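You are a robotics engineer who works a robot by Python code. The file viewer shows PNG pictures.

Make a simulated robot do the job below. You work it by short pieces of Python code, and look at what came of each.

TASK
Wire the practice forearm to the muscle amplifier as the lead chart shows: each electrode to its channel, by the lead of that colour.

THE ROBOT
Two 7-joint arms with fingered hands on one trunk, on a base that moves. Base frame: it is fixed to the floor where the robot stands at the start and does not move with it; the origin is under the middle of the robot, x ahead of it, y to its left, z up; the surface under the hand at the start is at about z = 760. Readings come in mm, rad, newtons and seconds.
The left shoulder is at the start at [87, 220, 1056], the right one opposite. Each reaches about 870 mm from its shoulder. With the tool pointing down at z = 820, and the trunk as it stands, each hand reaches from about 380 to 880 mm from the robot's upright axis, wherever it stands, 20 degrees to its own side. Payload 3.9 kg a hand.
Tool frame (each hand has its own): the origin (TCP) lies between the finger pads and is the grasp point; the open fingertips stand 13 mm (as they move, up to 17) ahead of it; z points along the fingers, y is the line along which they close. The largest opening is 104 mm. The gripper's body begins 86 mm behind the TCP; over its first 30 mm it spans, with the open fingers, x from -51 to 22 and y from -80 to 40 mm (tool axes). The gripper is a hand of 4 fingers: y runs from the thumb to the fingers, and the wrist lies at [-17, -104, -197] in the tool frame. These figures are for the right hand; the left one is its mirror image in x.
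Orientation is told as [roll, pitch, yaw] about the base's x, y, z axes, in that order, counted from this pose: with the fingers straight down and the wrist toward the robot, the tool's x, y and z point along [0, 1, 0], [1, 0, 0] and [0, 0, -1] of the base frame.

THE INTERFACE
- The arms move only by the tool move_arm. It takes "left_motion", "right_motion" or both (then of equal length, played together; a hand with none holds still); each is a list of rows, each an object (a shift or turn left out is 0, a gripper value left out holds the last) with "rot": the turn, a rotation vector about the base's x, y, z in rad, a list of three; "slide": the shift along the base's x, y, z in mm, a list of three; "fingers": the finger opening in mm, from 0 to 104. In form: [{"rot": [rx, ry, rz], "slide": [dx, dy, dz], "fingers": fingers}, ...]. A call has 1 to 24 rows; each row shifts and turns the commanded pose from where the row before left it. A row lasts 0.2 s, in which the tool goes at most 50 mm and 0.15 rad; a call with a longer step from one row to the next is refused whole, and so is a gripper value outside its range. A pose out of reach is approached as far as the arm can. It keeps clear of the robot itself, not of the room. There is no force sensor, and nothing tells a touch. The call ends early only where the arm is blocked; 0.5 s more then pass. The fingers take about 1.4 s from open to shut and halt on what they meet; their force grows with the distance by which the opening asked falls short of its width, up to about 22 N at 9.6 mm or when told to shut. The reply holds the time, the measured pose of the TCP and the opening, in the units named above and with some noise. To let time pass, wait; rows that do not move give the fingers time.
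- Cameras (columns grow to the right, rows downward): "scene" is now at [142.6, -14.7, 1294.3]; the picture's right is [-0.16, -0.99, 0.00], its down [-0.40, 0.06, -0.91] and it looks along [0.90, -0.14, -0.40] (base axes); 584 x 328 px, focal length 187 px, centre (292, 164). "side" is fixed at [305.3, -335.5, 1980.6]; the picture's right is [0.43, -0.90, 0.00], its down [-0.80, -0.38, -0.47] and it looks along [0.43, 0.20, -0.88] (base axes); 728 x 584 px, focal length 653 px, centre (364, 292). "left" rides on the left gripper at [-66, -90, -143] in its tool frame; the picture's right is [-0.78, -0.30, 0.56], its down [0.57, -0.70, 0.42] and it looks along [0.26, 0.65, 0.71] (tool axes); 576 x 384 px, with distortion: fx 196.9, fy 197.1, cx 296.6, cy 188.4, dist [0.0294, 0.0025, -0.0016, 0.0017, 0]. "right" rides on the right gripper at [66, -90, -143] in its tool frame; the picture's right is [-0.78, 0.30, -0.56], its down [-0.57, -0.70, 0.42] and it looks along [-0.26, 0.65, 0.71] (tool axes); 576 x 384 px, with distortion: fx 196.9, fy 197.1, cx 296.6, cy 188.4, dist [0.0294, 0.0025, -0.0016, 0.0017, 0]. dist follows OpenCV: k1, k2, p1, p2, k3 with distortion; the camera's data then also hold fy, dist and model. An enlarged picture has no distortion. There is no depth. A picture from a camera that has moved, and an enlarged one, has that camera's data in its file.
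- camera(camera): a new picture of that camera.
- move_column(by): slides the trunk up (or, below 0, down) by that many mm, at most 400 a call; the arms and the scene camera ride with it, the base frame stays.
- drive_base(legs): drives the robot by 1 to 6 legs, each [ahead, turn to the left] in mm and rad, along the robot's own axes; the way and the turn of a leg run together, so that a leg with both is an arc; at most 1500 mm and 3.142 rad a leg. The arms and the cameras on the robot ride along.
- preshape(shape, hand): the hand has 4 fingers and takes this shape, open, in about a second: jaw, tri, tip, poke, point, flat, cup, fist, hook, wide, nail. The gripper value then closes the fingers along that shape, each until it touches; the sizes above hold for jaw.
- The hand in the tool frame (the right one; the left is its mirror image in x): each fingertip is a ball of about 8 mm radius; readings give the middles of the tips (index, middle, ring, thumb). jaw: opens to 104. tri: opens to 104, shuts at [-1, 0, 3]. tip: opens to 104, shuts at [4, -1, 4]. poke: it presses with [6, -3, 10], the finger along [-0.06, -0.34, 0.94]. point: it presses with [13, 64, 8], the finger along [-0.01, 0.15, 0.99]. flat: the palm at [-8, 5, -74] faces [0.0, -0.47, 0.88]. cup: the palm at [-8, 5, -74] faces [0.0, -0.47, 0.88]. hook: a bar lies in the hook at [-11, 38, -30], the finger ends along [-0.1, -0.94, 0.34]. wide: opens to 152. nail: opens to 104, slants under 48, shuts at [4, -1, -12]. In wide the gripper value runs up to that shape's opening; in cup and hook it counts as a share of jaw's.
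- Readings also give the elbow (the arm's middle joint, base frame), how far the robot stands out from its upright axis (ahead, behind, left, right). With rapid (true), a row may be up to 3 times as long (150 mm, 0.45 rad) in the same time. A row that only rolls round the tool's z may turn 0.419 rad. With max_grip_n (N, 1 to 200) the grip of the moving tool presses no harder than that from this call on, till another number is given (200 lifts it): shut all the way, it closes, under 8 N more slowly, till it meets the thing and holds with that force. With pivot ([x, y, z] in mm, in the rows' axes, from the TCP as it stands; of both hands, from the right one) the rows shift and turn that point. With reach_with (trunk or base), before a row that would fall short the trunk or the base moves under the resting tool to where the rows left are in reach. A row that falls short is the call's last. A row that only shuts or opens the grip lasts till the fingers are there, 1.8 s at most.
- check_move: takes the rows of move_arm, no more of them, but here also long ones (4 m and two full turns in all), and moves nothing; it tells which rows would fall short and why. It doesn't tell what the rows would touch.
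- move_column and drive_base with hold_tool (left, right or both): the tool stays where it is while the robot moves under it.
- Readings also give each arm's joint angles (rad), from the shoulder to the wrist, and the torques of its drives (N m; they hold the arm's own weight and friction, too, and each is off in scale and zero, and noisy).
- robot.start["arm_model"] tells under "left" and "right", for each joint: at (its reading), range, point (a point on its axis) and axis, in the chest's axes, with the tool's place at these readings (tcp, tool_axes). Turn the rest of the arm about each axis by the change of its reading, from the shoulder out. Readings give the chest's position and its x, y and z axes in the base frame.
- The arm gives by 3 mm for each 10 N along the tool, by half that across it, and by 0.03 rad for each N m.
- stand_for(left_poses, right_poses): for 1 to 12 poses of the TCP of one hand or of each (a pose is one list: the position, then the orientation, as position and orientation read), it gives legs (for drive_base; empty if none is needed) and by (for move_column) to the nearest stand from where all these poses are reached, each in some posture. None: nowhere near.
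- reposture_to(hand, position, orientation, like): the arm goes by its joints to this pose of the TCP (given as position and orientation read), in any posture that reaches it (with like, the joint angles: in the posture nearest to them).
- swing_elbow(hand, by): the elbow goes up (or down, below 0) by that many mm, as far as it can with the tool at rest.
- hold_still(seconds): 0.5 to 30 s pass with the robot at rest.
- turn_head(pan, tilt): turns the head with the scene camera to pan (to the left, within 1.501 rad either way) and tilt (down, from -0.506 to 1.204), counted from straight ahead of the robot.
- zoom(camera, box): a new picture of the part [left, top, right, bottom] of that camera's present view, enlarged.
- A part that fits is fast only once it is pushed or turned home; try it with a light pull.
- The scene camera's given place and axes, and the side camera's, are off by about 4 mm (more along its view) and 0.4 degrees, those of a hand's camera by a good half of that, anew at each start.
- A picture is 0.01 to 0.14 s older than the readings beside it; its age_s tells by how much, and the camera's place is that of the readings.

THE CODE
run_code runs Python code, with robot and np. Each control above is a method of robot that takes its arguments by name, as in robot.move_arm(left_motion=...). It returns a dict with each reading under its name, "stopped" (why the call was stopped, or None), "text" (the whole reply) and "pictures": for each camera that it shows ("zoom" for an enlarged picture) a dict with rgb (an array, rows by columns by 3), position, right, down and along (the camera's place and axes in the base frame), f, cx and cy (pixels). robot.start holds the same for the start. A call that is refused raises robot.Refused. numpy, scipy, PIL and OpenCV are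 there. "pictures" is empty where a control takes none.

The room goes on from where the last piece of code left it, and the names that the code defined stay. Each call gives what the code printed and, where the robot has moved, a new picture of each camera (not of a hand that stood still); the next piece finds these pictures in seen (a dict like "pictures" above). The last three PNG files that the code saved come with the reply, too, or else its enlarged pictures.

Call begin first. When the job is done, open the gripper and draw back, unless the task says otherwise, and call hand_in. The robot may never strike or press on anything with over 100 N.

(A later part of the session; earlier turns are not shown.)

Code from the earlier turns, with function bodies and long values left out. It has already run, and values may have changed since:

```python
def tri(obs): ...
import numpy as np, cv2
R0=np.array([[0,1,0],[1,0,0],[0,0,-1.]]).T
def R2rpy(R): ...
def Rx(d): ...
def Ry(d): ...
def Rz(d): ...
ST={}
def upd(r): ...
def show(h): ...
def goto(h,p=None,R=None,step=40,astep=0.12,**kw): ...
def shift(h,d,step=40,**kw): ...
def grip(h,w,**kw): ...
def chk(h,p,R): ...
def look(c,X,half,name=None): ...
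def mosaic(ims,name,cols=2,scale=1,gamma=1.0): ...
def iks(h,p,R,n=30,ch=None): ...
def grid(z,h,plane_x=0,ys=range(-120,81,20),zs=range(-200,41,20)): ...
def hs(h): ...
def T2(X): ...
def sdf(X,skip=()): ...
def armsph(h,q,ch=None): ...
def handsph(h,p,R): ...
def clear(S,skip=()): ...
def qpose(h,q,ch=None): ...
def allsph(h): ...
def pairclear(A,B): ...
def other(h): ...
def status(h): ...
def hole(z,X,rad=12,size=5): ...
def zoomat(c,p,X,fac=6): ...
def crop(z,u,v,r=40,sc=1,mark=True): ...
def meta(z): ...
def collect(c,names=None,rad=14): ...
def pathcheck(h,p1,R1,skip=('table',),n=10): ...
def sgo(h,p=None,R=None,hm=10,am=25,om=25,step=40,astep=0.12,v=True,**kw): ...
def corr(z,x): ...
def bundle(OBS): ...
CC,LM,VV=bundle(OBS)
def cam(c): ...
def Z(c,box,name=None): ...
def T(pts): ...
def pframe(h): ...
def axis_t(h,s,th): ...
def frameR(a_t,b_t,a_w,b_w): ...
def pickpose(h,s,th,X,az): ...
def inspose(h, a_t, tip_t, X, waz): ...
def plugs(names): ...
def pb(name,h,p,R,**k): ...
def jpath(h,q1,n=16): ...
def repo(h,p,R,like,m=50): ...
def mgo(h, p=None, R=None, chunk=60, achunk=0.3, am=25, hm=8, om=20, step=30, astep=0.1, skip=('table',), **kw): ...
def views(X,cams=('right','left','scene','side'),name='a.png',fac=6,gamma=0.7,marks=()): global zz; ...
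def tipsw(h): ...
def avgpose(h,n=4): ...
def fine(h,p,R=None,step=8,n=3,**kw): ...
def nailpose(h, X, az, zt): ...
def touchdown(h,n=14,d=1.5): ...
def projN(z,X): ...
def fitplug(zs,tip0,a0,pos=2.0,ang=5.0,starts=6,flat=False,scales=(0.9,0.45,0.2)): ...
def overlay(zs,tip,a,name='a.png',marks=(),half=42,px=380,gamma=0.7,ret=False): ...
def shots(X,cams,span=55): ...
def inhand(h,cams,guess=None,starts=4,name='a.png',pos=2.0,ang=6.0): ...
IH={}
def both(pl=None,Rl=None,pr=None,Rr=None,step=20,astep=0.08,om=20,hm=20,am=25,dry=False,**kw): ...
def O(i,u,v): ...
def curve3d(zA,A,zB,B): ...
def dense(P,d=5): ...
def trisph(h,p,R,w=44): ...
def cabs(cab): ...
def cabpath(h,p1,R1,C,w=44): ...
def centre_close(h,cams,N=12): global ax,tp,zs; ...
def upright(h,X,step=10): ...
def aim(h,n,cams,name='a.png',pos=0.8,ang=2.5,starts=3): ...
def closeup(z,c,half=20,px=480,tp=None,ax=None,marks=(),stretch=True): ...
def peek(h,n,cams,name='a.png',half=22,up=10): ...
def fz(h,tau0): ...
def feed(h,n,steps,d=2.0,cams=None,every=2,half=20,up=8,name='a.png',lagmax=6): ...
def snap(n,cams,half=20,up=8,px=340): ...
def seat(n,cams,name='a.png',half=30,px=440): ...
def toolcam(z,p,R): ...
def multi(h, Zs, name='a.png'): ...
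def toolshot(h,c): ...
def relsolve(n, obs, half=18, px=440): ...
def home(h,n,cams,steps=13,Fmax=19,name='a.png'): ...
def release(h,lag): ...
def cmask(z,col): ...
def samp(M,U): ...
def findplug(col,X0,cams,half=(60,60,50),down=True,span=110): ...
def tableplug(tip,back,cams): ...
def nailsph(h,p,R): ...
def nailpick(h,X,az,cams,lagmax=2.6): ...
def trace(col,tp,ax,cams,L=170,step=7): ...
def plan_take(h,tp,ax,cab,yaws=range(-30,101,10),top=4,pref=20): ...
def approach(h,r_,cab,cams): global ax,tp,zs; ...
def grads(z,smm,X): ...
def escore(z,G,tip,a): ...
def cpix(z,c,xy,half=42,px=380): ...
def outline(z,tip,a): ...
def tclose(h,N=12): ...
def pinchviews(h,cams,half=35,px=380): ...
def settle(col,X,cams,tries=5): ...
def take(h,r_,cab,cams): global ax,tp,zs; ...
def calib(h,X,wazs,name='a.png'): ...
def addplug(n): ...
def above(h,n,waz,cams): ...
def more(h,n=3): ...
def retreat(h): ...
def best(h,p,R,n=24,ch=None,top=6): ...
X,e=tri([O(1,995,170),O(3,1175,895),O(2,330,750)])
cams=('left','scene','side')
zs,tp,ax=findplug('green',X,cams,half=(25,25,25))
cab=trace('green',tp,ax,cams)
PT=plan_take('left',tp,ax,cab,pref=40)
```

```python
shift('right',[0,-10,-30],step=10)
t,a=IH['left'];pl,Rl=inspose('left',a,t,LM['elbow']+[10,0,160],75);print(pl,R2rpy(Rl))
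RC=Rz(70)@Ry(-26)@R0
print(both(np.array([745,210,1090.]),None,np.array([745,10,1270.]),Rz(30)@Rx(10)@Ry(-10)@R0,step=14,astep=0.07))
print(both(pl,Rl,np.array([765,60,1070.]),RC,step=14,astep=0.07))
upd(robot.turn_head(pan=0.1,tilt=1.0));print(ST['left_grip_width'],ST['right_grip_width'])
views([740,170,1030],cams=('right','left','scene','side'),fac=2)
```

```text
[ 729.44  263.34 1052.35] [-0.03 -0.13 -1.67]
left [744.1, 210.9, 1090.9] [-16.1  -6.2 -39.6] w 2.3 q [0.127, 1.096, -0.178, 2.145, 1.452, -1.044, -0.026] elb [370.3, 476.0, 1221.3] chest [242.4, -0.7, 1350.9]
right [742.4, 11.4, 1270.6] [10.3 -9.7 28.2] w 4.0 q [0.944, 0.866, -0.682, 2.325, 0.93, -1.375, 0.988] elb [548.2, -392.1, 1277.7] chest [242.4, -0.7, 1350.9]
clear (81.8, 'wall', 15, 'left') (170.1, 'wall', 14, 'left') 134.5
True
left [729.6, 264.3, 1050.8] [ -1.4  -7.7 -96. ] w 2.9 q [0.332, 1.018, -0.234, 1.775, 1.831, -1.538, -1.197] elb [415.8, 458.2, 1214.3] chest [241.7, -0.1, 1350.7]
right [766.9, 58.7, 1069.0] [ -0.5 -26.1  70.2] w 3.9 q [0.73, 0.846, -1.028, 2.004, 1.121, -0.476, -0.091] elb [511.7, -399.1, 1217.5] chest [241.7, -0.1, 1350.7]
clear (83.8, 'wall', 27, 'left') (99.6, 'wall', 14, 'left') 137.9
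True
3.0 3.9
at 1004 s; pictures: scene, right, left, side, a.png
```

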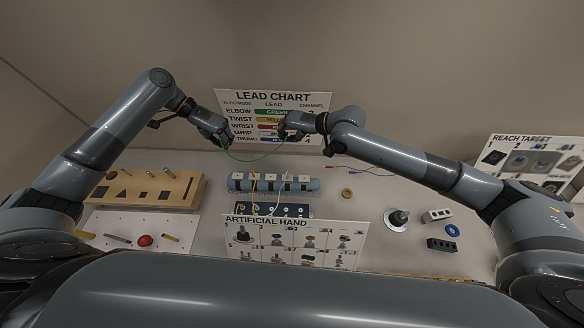

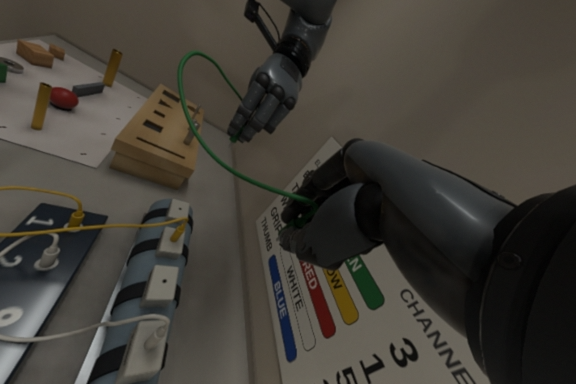

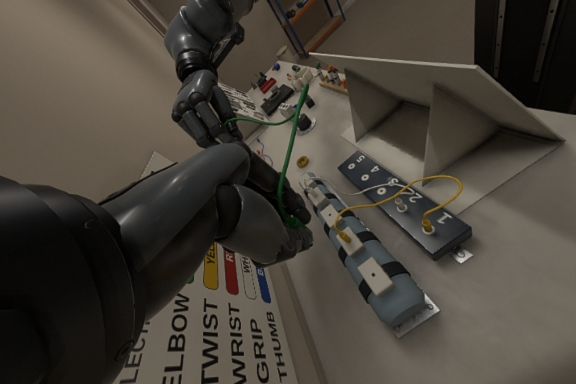

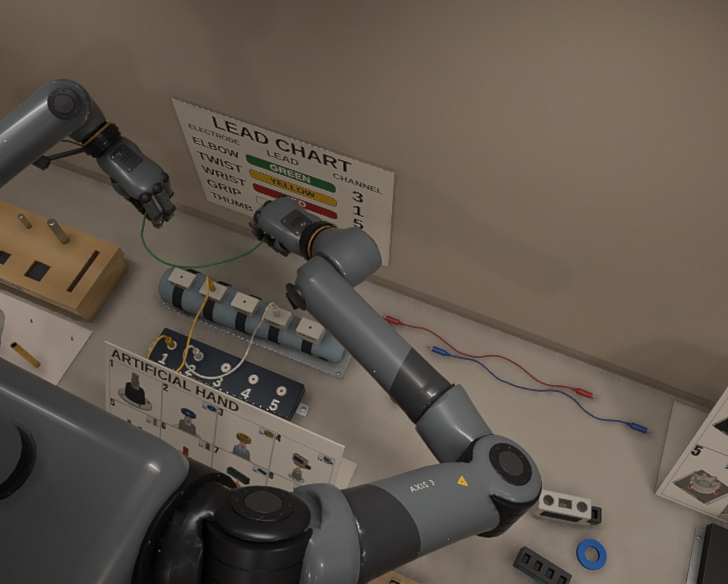

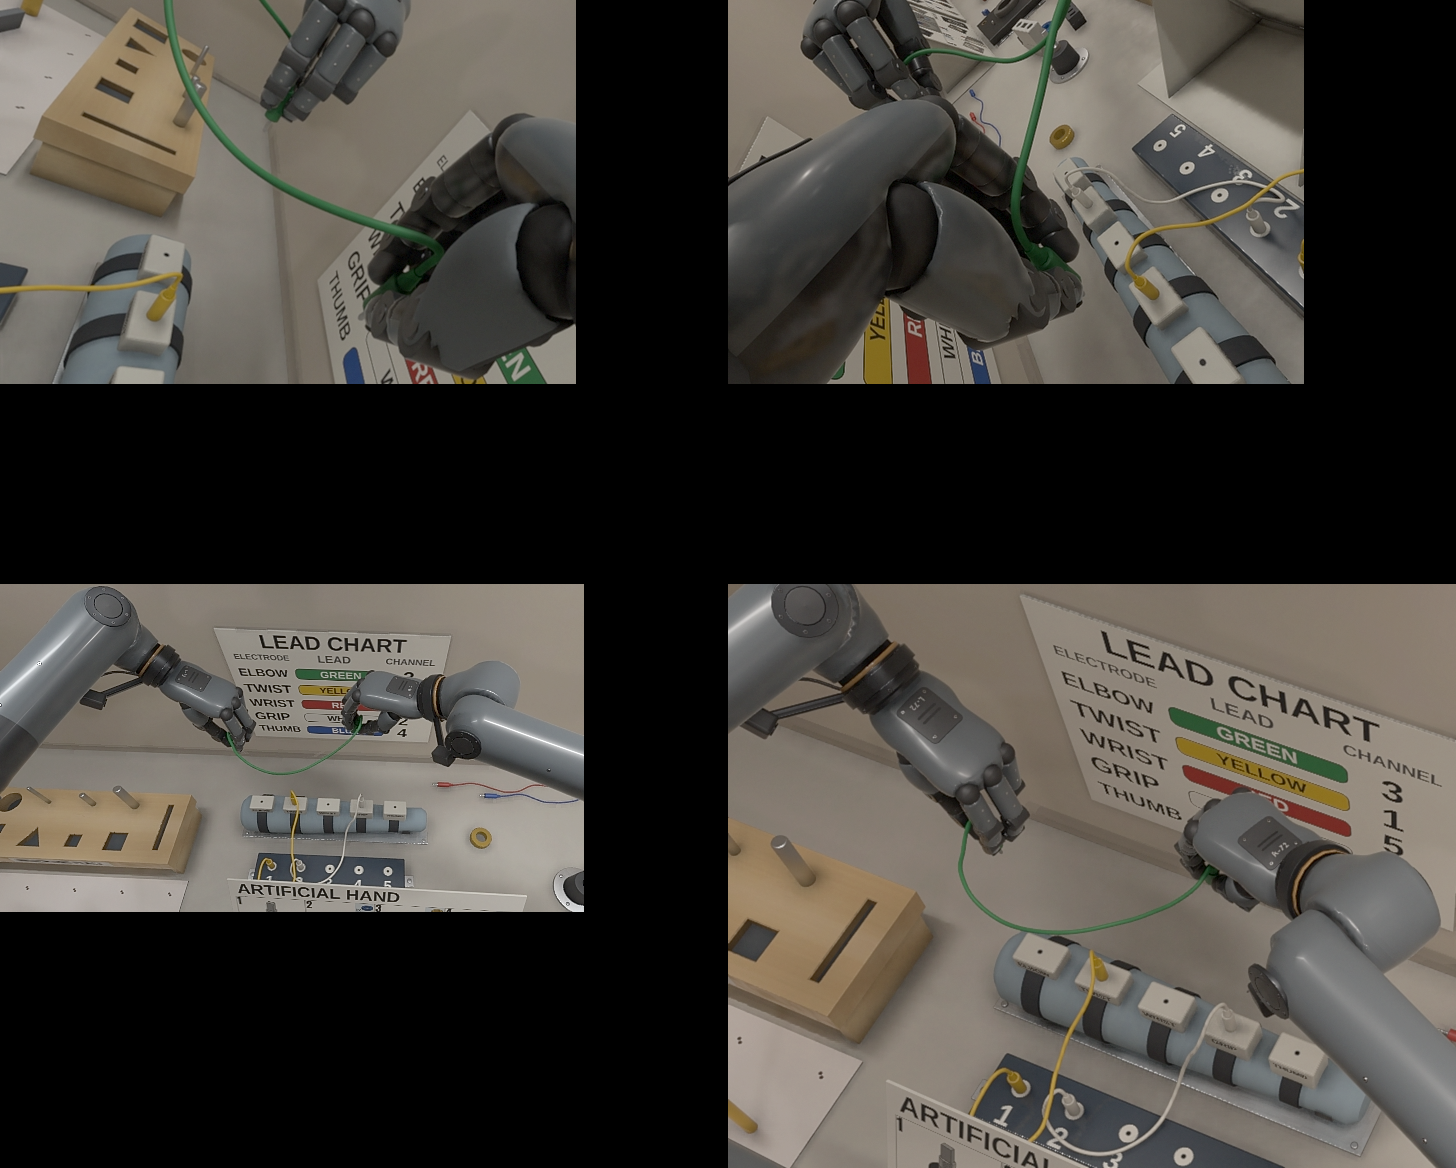

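```python
grip('left',0,max_grip_n=20);upd(robot.hold_still(seconds=2));grip('left',0,max_grip_n=12);upd(robot.hold_still(seconds=1))
t,a=IH['left'];Xc=LM['elbow']+[10,0,115]
print(both(*inspose('left',a,t,Xc,95),np.array([770,70,1005.]),RC,step=14,astep=0.07))
calib('left',Xc,[150,122,95])
```

```text
left [727.8, 262.9, 1008.7] [ -1.5  -7.  -76. ] w 0.7 q [0.138, 1.037, -0.216, 1.897, 1.682, -1.225, -0.965] elb [375.5, 465.6, 1205.8] chest [241.3, -0.0, 1350.7]
right [768.4, 69.5, 1003.9] [  0.3 -25.7  69.8] w 3.9 q [0.696, 0.752, -1.108, 1.857, 1.121, -0.389, -0.188] elb [508.2, -377.5, 1195.1] chest [241.3, -0.0, 1350.7]
clear (89.8, 'wall', 27, 'left') (101.1, 'card', 9, 'right') 127.3
True
left [727.6, 259.1, 1006.9] [ -2.1  -7.4 -20.4] w 0.6 q [-0.208, 0.866, -0.208, 2.244, 0.63, -0.929, 0.258] elb [281.9, 439.2, 1160.2] chest [240.7, -0.5, 1350.8]
left hand (105.7, 'plugtwist', 0) arm (113.0, 'card', 12) other arm 131.3
left [727.7, 261.6, 1005.7] [ -1.2  -7.8 -49.1] w 1.4 q [-0.079, 1.091, -0.194, 2.119, 1.332, -0.873, -0.414] elb [323.5, 476.3, 1210.4] chest [242.4, 0.6, 1350.5]
left hand (104.0, 'plugtwist', 0) arm (174.2, 'card', 11) other arm 125.7
left [730.0, 261.4, 1007.1] [ -2.2  -7.3 -76. ] w 1.4 q [0.164, 1.061, -0.25, 1.878, 1.719, -1.21, -0.972] elb [381.0, 470.8, 1209.7] chest [241.9, -0.4, 1349.7]
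left hand (105.6, 'plugtwist', 0) arm (141.8, 'wall', 14) other arm 126.1
left tool tip [ 1.77  1.26 32.62] axis [0.059, -0.063, 0.996] res [(0.8, -0.1, 56), (0.6, -0.2, 50), (0.6, 0.0, 37)]
left tool tip [ 1.65  1.4  32.56] axis [0.059, -0.061, 0.996] res [(0.8, 0.0, 54), (0.5, -0.1, 49), (0.6, 0.1, 37)]
1.4 [[-8.0, 9.7, 3.7], [11.5, 6.1, 3.2], [0.2, -10.3, 3.6]]
at 1016 s; pictures: scene, right, left, side, a.png
```

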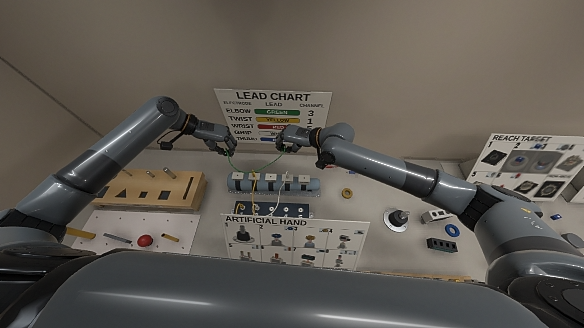

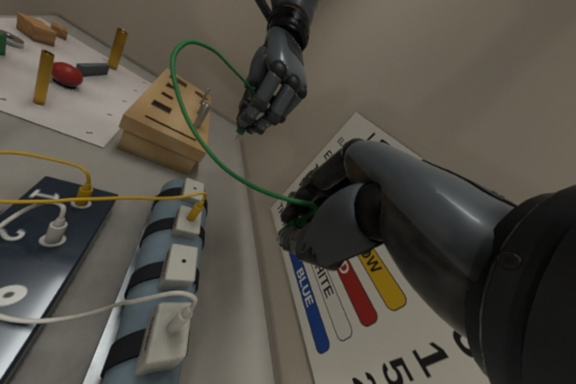

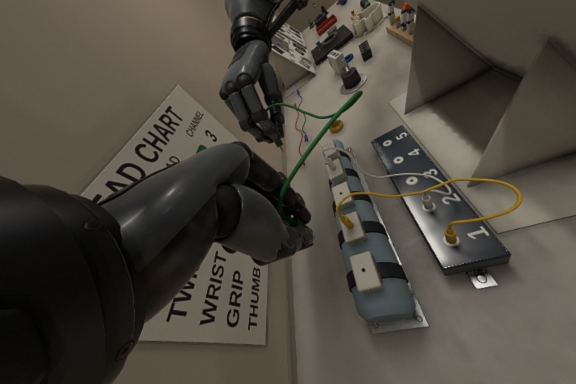

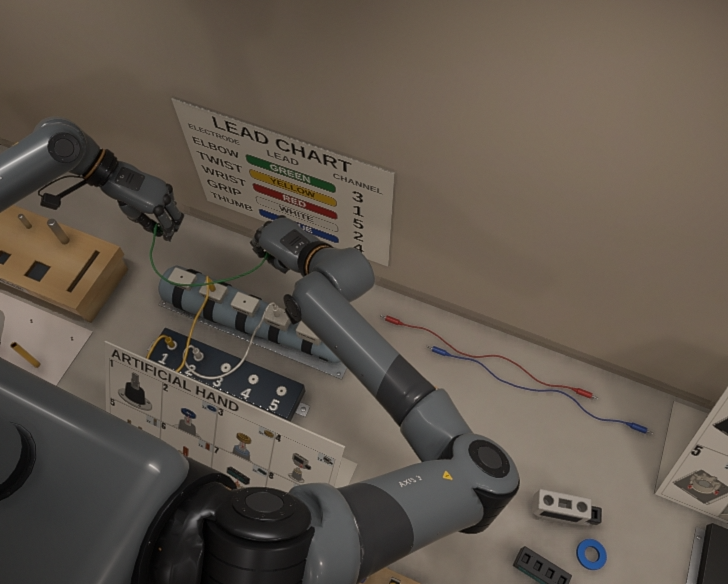

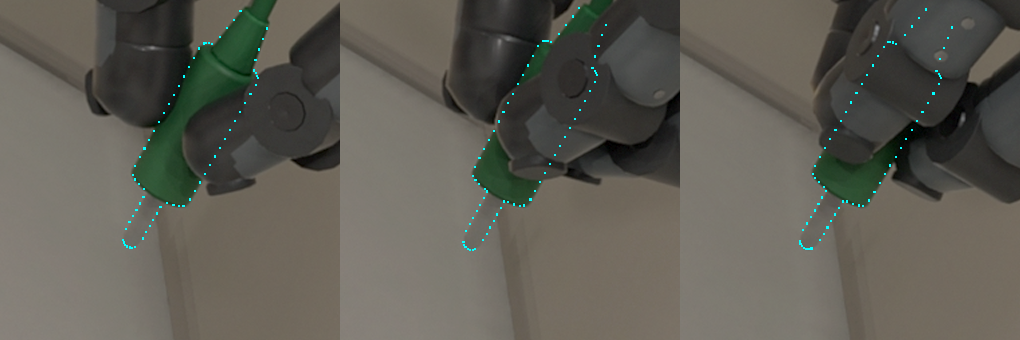

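```python
print(cam('right')['position'])
mgo('right',np.array([815,95,1025.]),Rz(78)@Ry(-26)@R0);print(cam('right')['position'])
cams=('right','scene','side','left');above('left','elbow',105,cams)
```

```text
[ 659.7   -39.2  1093.38]
right [817.8, 95.0, 1024.2] [ -0.3 -26.2  78.2] w 3.9 q [0.911, 0.639, -1.086, 1.585, 1.714, -0.513, -0.709] elb [559.9, -336.8, 1223.5] chest [242.1, 0.1, 1350.9]
right hand (48.3, 'wall', 15) arm (96.5, 'wall', 14) other arm 120.7
[ 724.97  -29.35 1113.81]
seated clearance (36.8, 'plugtwist', 2) (25.6, 'arm', 5)
left [718.6, 264.2, 962.2] [ -3.   -3.4 -61.5] w 1.4 q [0.047, 1.059, -0.311, 1.957, 1.482, -1.004, -0.705] elb [350.2, 473.5, 1202.1] chest [241.8, 0.3, 1351.0]
left hand (68.2, 'plugtwist', 0) arm (170.8, 'card', 11) other arm 127.2
left [719.3, 261.1, 910.6] [ -3.8  -3.7 -61.5] w 1.4 q [0.066, 0.977, -0.386, 1.833, 1.459, -0.963, -0.799] elb [354.3, 456.5, 1182.5] chest [241.9, 0.3, 1350.9]
left hand (33.0, 'plugtwist', 1) arm (145.2, 'card', 11) other arm 133.0
left hand (23.3, 'electrodes', 16) arm (138.3, 'card', 11) other arm 140.0
predicted tip - hole [0.57 1.15 3.84] tilt [0.17 0.25] 1.4 [[-7.9, 8.5, 3.4], [11.5, 6.1, 3.2], [-0.1, -9.7, 2.4]]
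at 1024 s; pictures: scene, right, left, side, a.png
```

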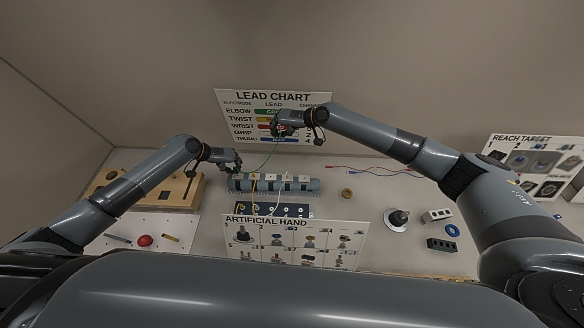

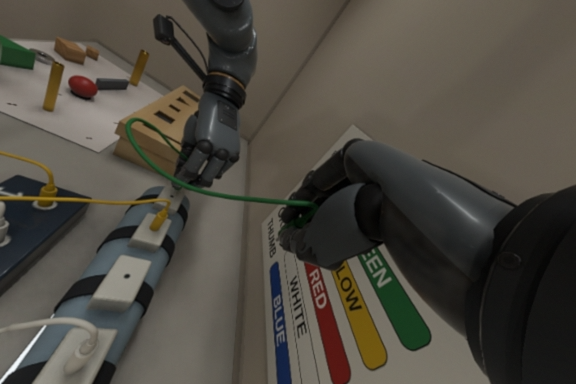

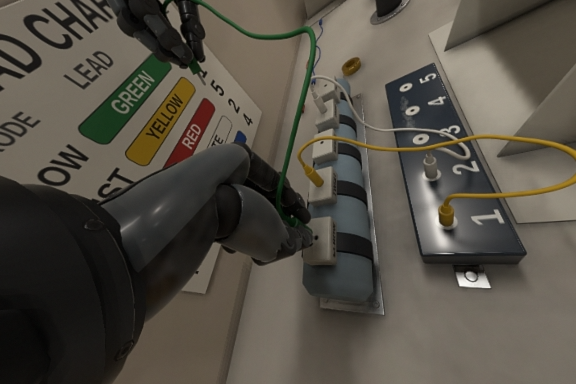

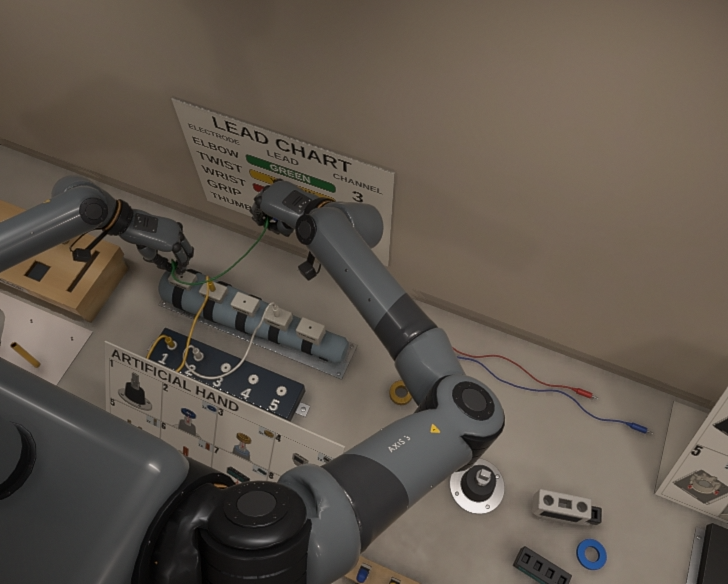

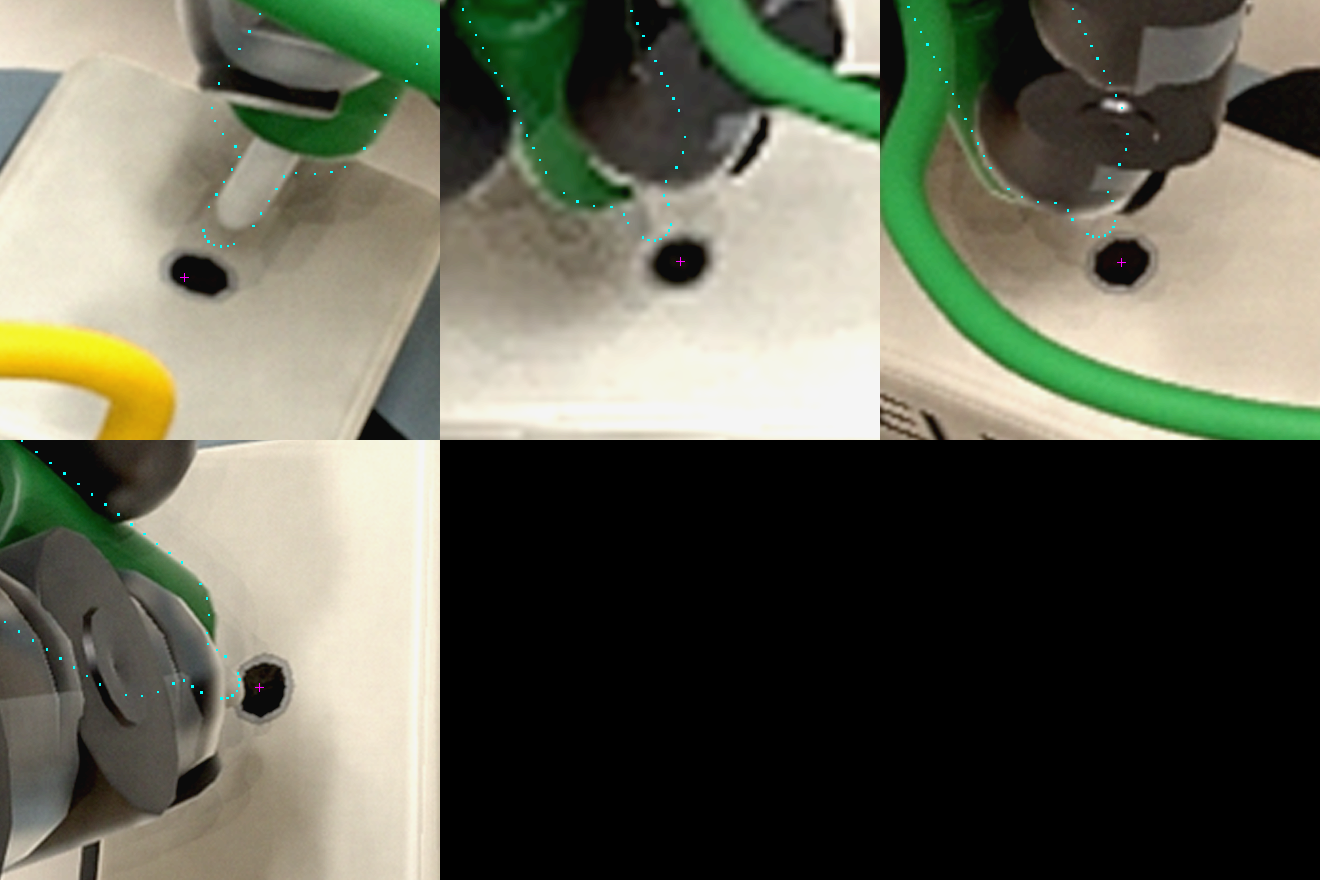

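```python
h='left';n='elbow'
d=relsolve(n,{'right':((238,208),(199,275)),'left':((222,244),(263,249)),'scene':((212,218),(240,261))});print(d)
shift(h,[-0.85*d[0],-0.85*d[1],-(d[2]-1.5)],step=2);peek(h,n,cams,half=18,up=7)
```

```text
tip - hole [0.13 1.36 4.9 ] res px [ 2.  4.  1. -5. -7.  1.]
[0.13 1.36 4.9 ]
predicted tip - hole [-1.04  0.03  2.34] tilt [0.07 0.26] 1.2 [[-8.0, 10.6, 5.0], [11.5, 6.1, 3.2], [-0.1, -9.7, 2.4]]
at 1026 s; pictures: scene, left, side, a.png
```

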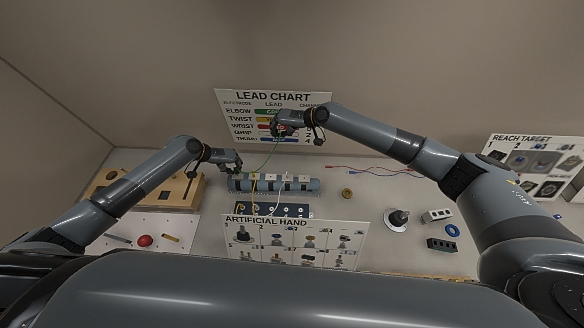

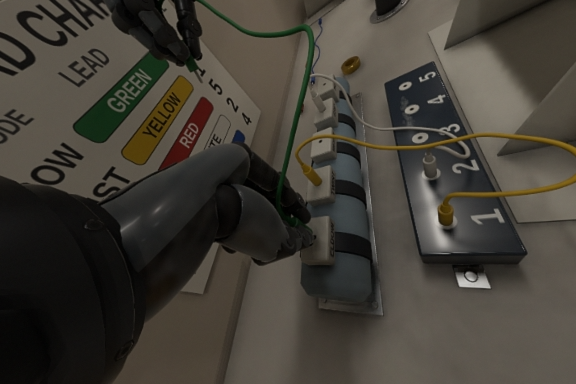

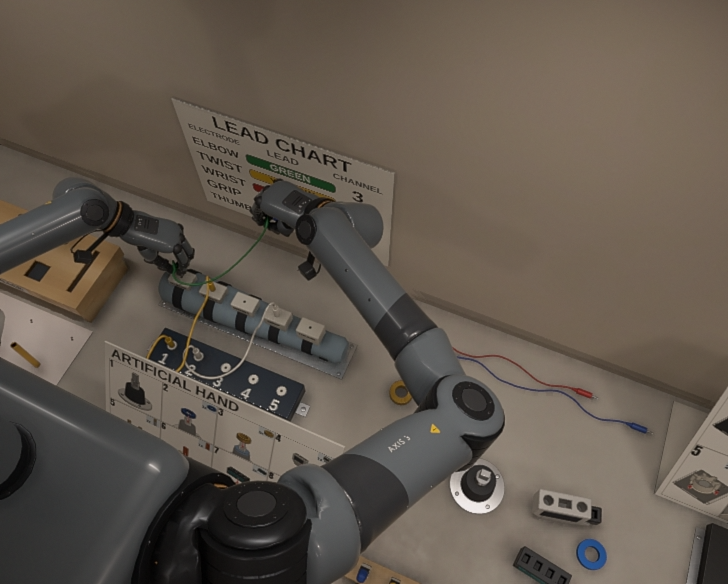

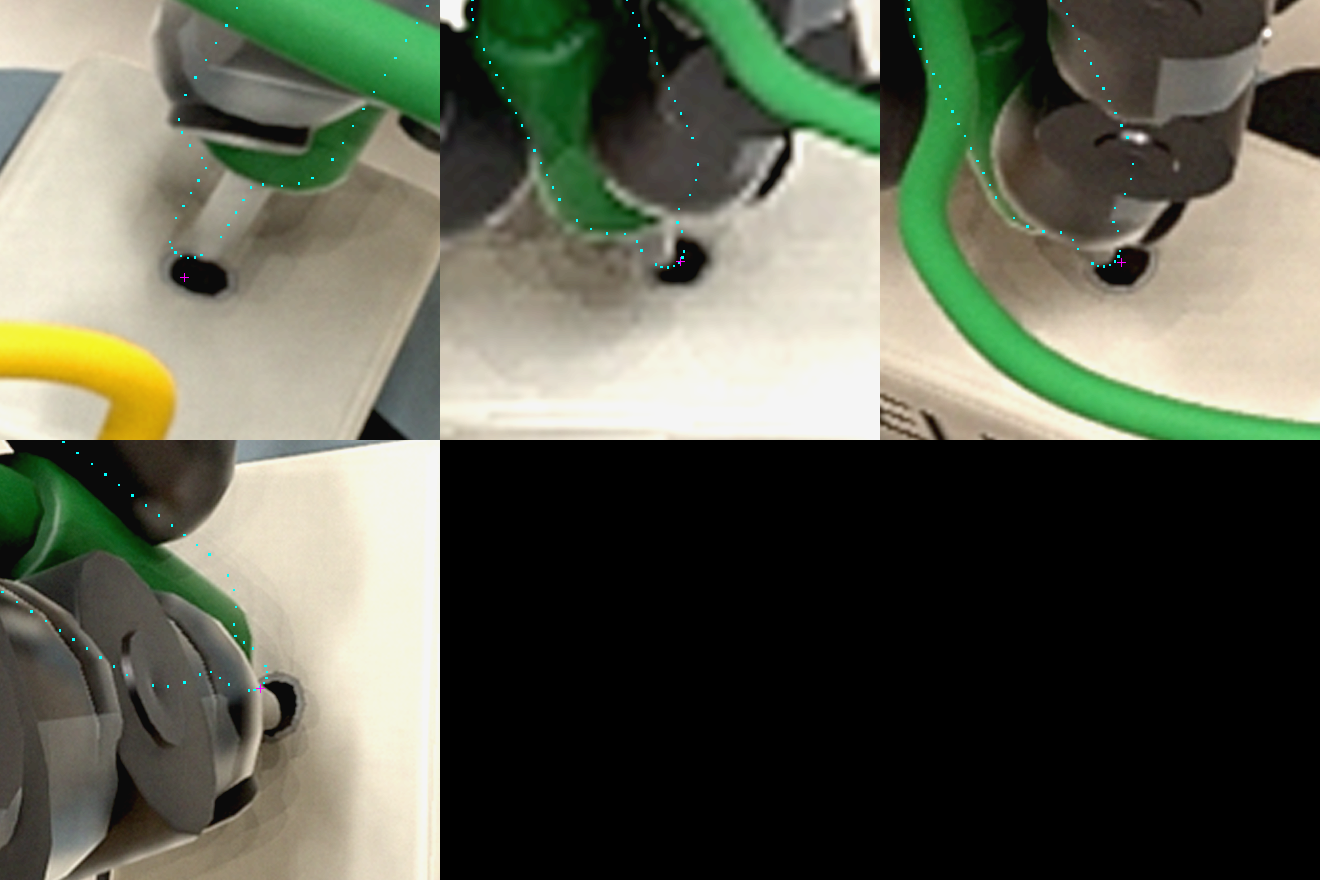

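```python
d=relsolve(n,{'right':((208,240),(199,275)),'left':((258,268),(274,266))});print(d)
shift(h,[-0.8*d[0],-0.8*d[1],0],step=2)
feed(h,n,5,cams=('right','scene','left'),lagmax=3)
```

```text
tip - hole [-0.59  1.11  1.31] res px [ 3. -0.  4. -1.]
[-0.59  1.11  1.31]
cmd 2.0 lag -0.1 [718.8 262.2 891.6] F [-1.3 -0.3  0.1] 1.2 [[-8.0, 10.6, 5.0], [11.5, 6.1, 3.2], [-0.1, -9.7, 2.4]]
cmd 4.0 lag 0.3 [719.7 261.5 890. ] F [-0.3 -0.7 -0.8] 1.2 [[-8.0, 10.6, 5.0], [11.5, 6.1, 3.2], [-0.1, -9.7, 2.4]]
cmd 6.0 lag 0.2 [719.5 262.8 887.9] F [ 0.5 -0.5  0.5] 1.3 [[-8.0, 10.6, 5.0], [11.5, 6.1, 3.2], [-0.1, -9.7, 2.4]]
cmd 8.0 lag 1.5 [718.5 262.7 887.2] F [ 0.5 -0.9  1.9] 1.3 [[-8.0, 10.6, 5.0], [11.5, 6.1, 3.2], [-0.1, -9.7, 2.4]]
cmd 10.0 lag -0.3 [718.4 263.4 883.4] F [-0.5  0.1  3.3] 1.3 [[-8.0, 10.6, 5.0], [11.5, 6.1, 3.2], [-0.1, -9.7, 2.4]]
at 1029 s; pictures: scene, left, side, a.png
```

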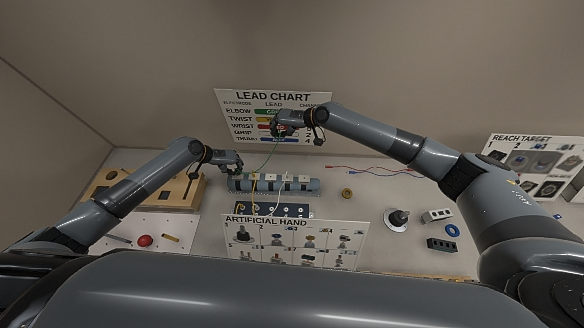

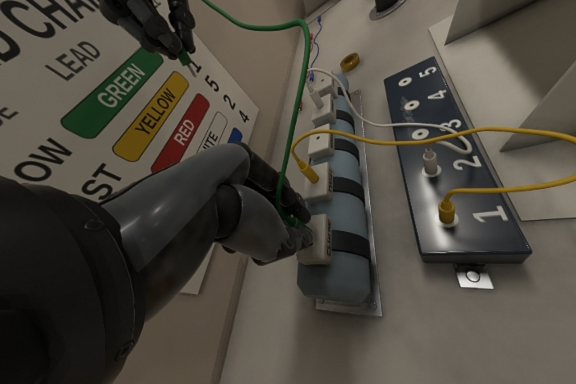

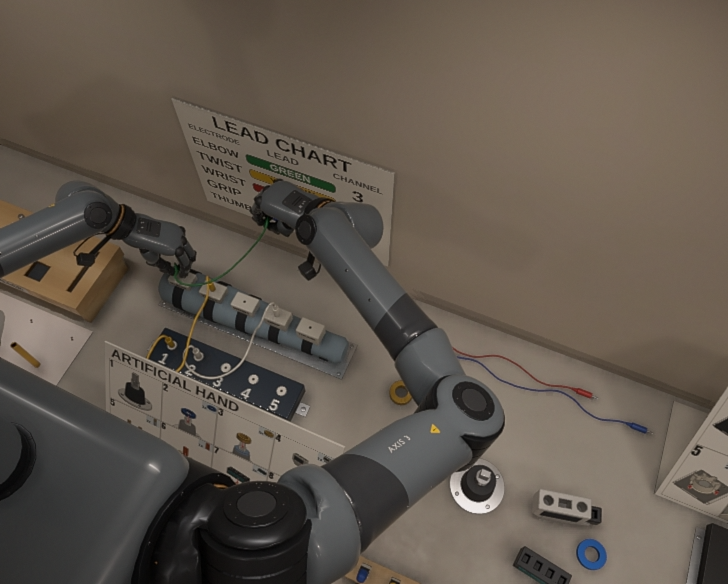

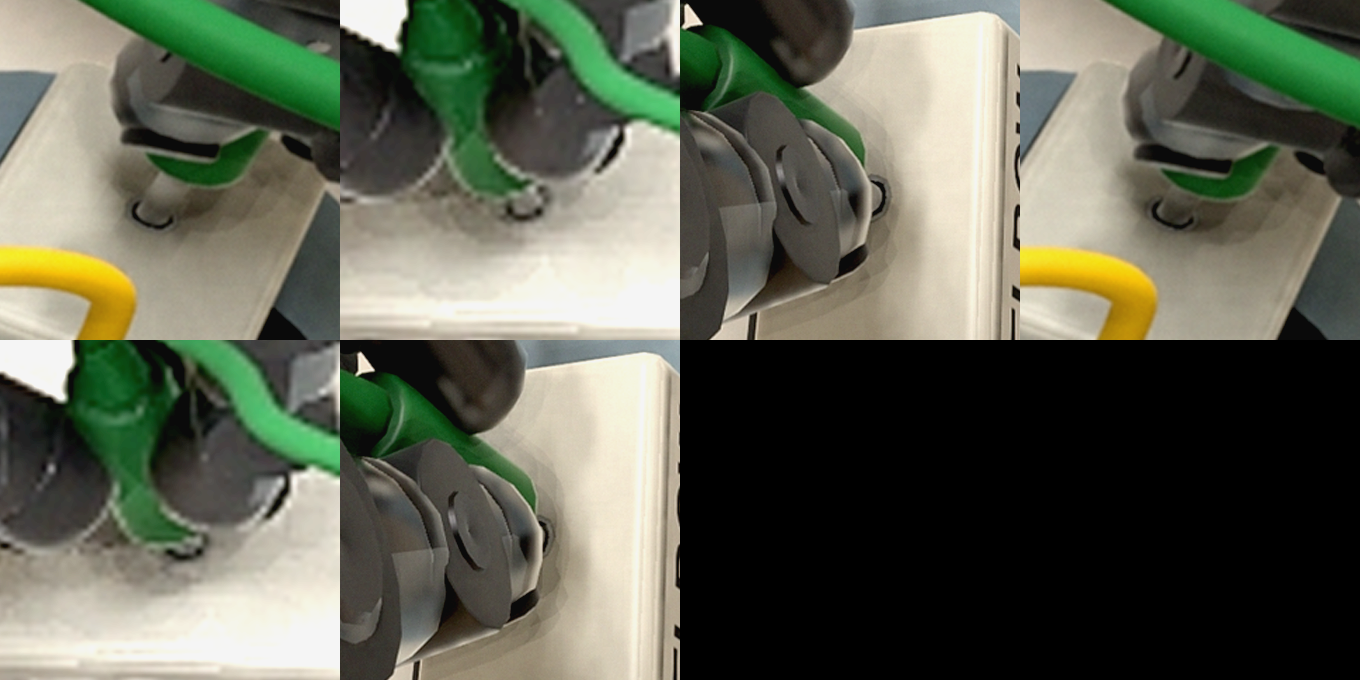

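```python
lag=home(h,n,('right','scene'));print(lag)
```

```text
1.5:z882.9 F1 | 3.0:z883.7 F4 | 4.5:z883.5 F4 | 6.0:z881.2 F5 | 7.5:z881.3 F8 | 9.0:z878.3 F7 | 10.5:z876.6 F6 | 12.0:z876.2 F8 | 13.5:z876.6 F9 | 15.0:z876.4 F14 [719.6 262.  876.4] [ 1. -0. 14.] 1.7 [[-8.1, 8.3, 3.0], [11.3, 5.3, 3.7], [0.3, -8.7, 2.5]]
8.100000000000023
at 1039 s; pictures: scene, left, side, a.png
```

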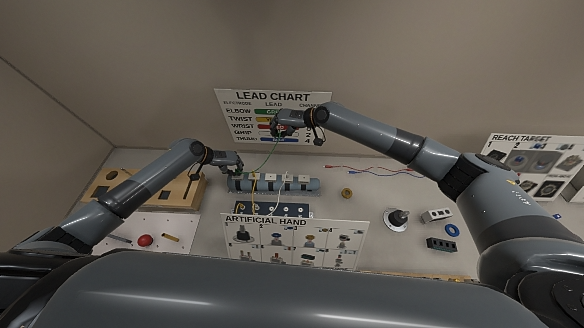

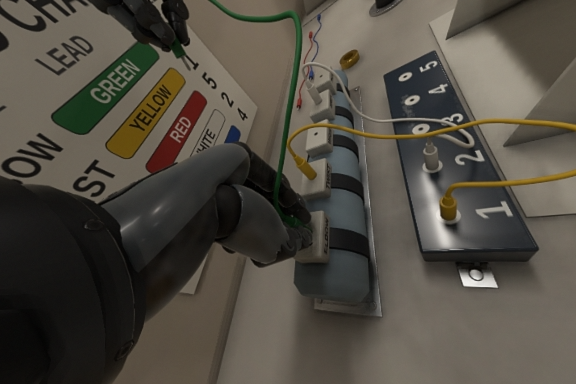

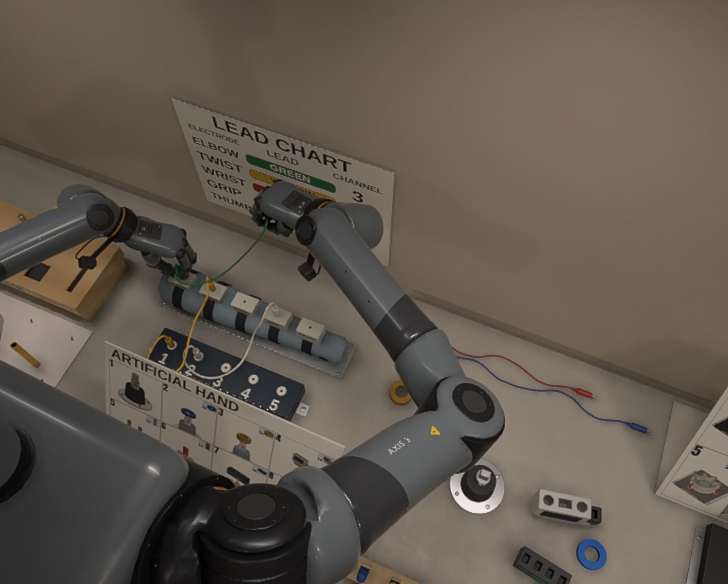

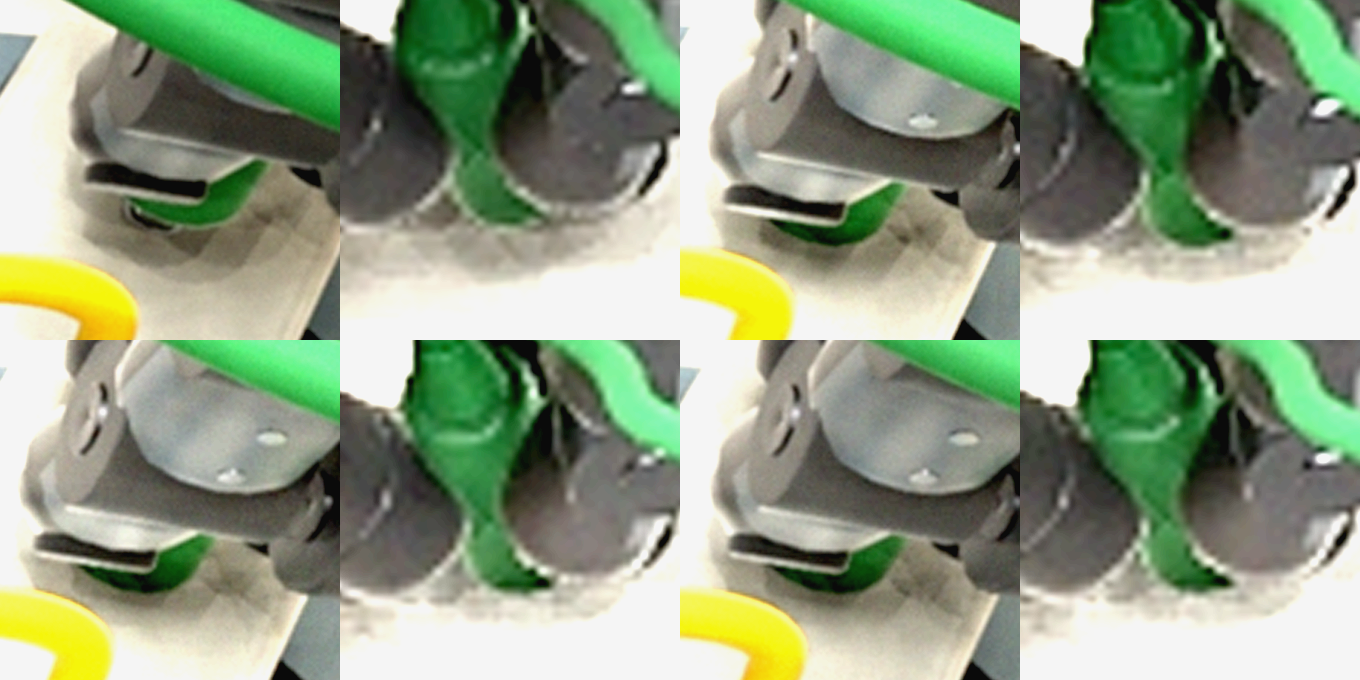

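```python
release(h,lag);addplug(n);status(h);seat(n,('right','scene','side','left'));print(ST['right_grip_width'])
```

```text
left hand (39.8, 'plugelbow', 0) arm (162.1, 'wall', 14) other arm 125.3
elbow right gap 2.00 (0, -0.5) score 45
elbow scene gap -0.75 (0, 0) score 65
elbow side gap 0.50 (-0.5, -0.5) score 46
elbow left gap 0.25 (-0.5, -0.5) score 27
2.0
at 1044 s; pictures: scene, left, side, a.png
```

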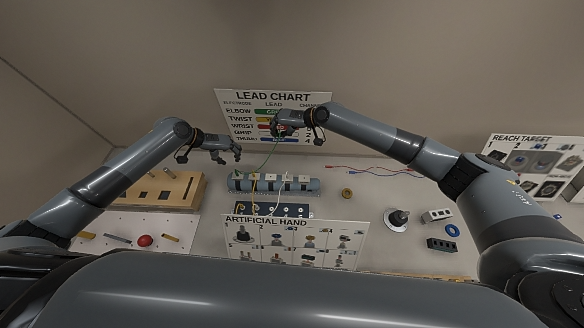

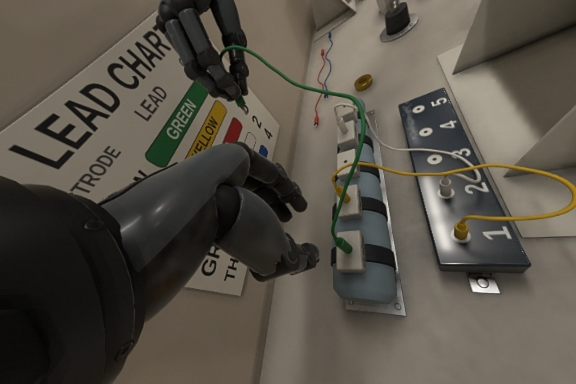

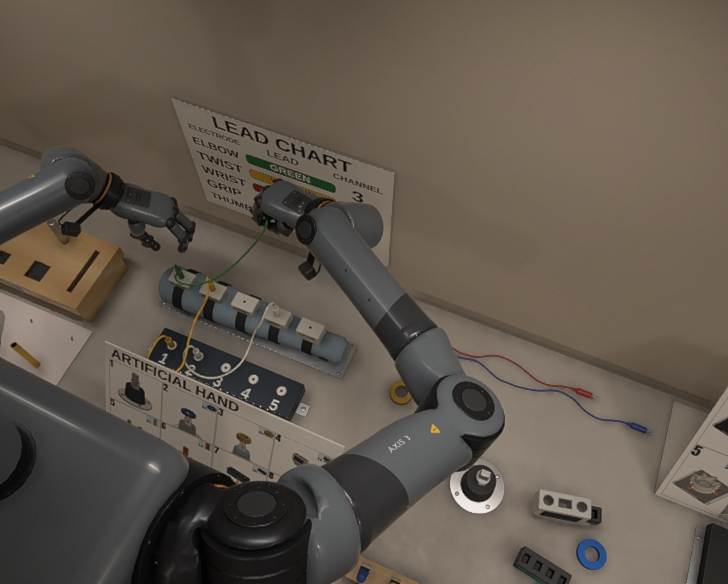

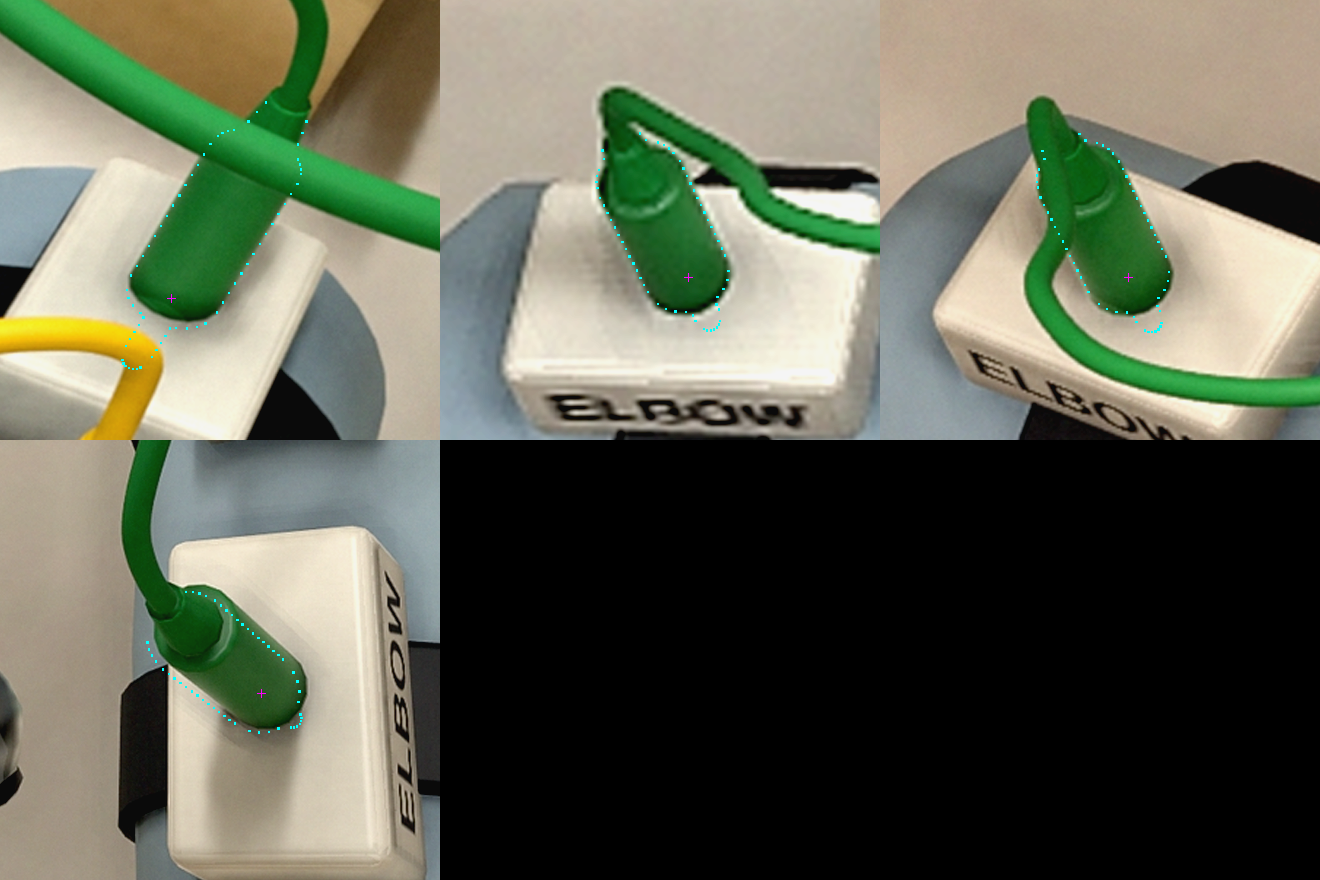

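```python
shift('left',[20,30,20],step=15)
LC=Rz(-75)@Ry(-30)@R0
mgo('left',np.array([815,330,965.]),LC);print(cam('left')['position'])
views(LM['3']+[0,0,20],cams=('right','left','scene','side'),fac=5)
```

```text
left [815.9, 329.4, 964.2] [ -0.2 -30.  -75.2] w 33.3 q [0.459, 0.78, -0.131, 0.99, 1.962, -1.477, -1.6] elb [461.7, 410.5, 1181.2] chest [241.5, 0.6, 1350.2]
left hand (39.1, 'wall', 15) arm (57.7, 'wall', 13) other arm 179.8
[ 710.8   459.58 1044.68]
at 1048 s; pictures: scene, left, side, a.png
```

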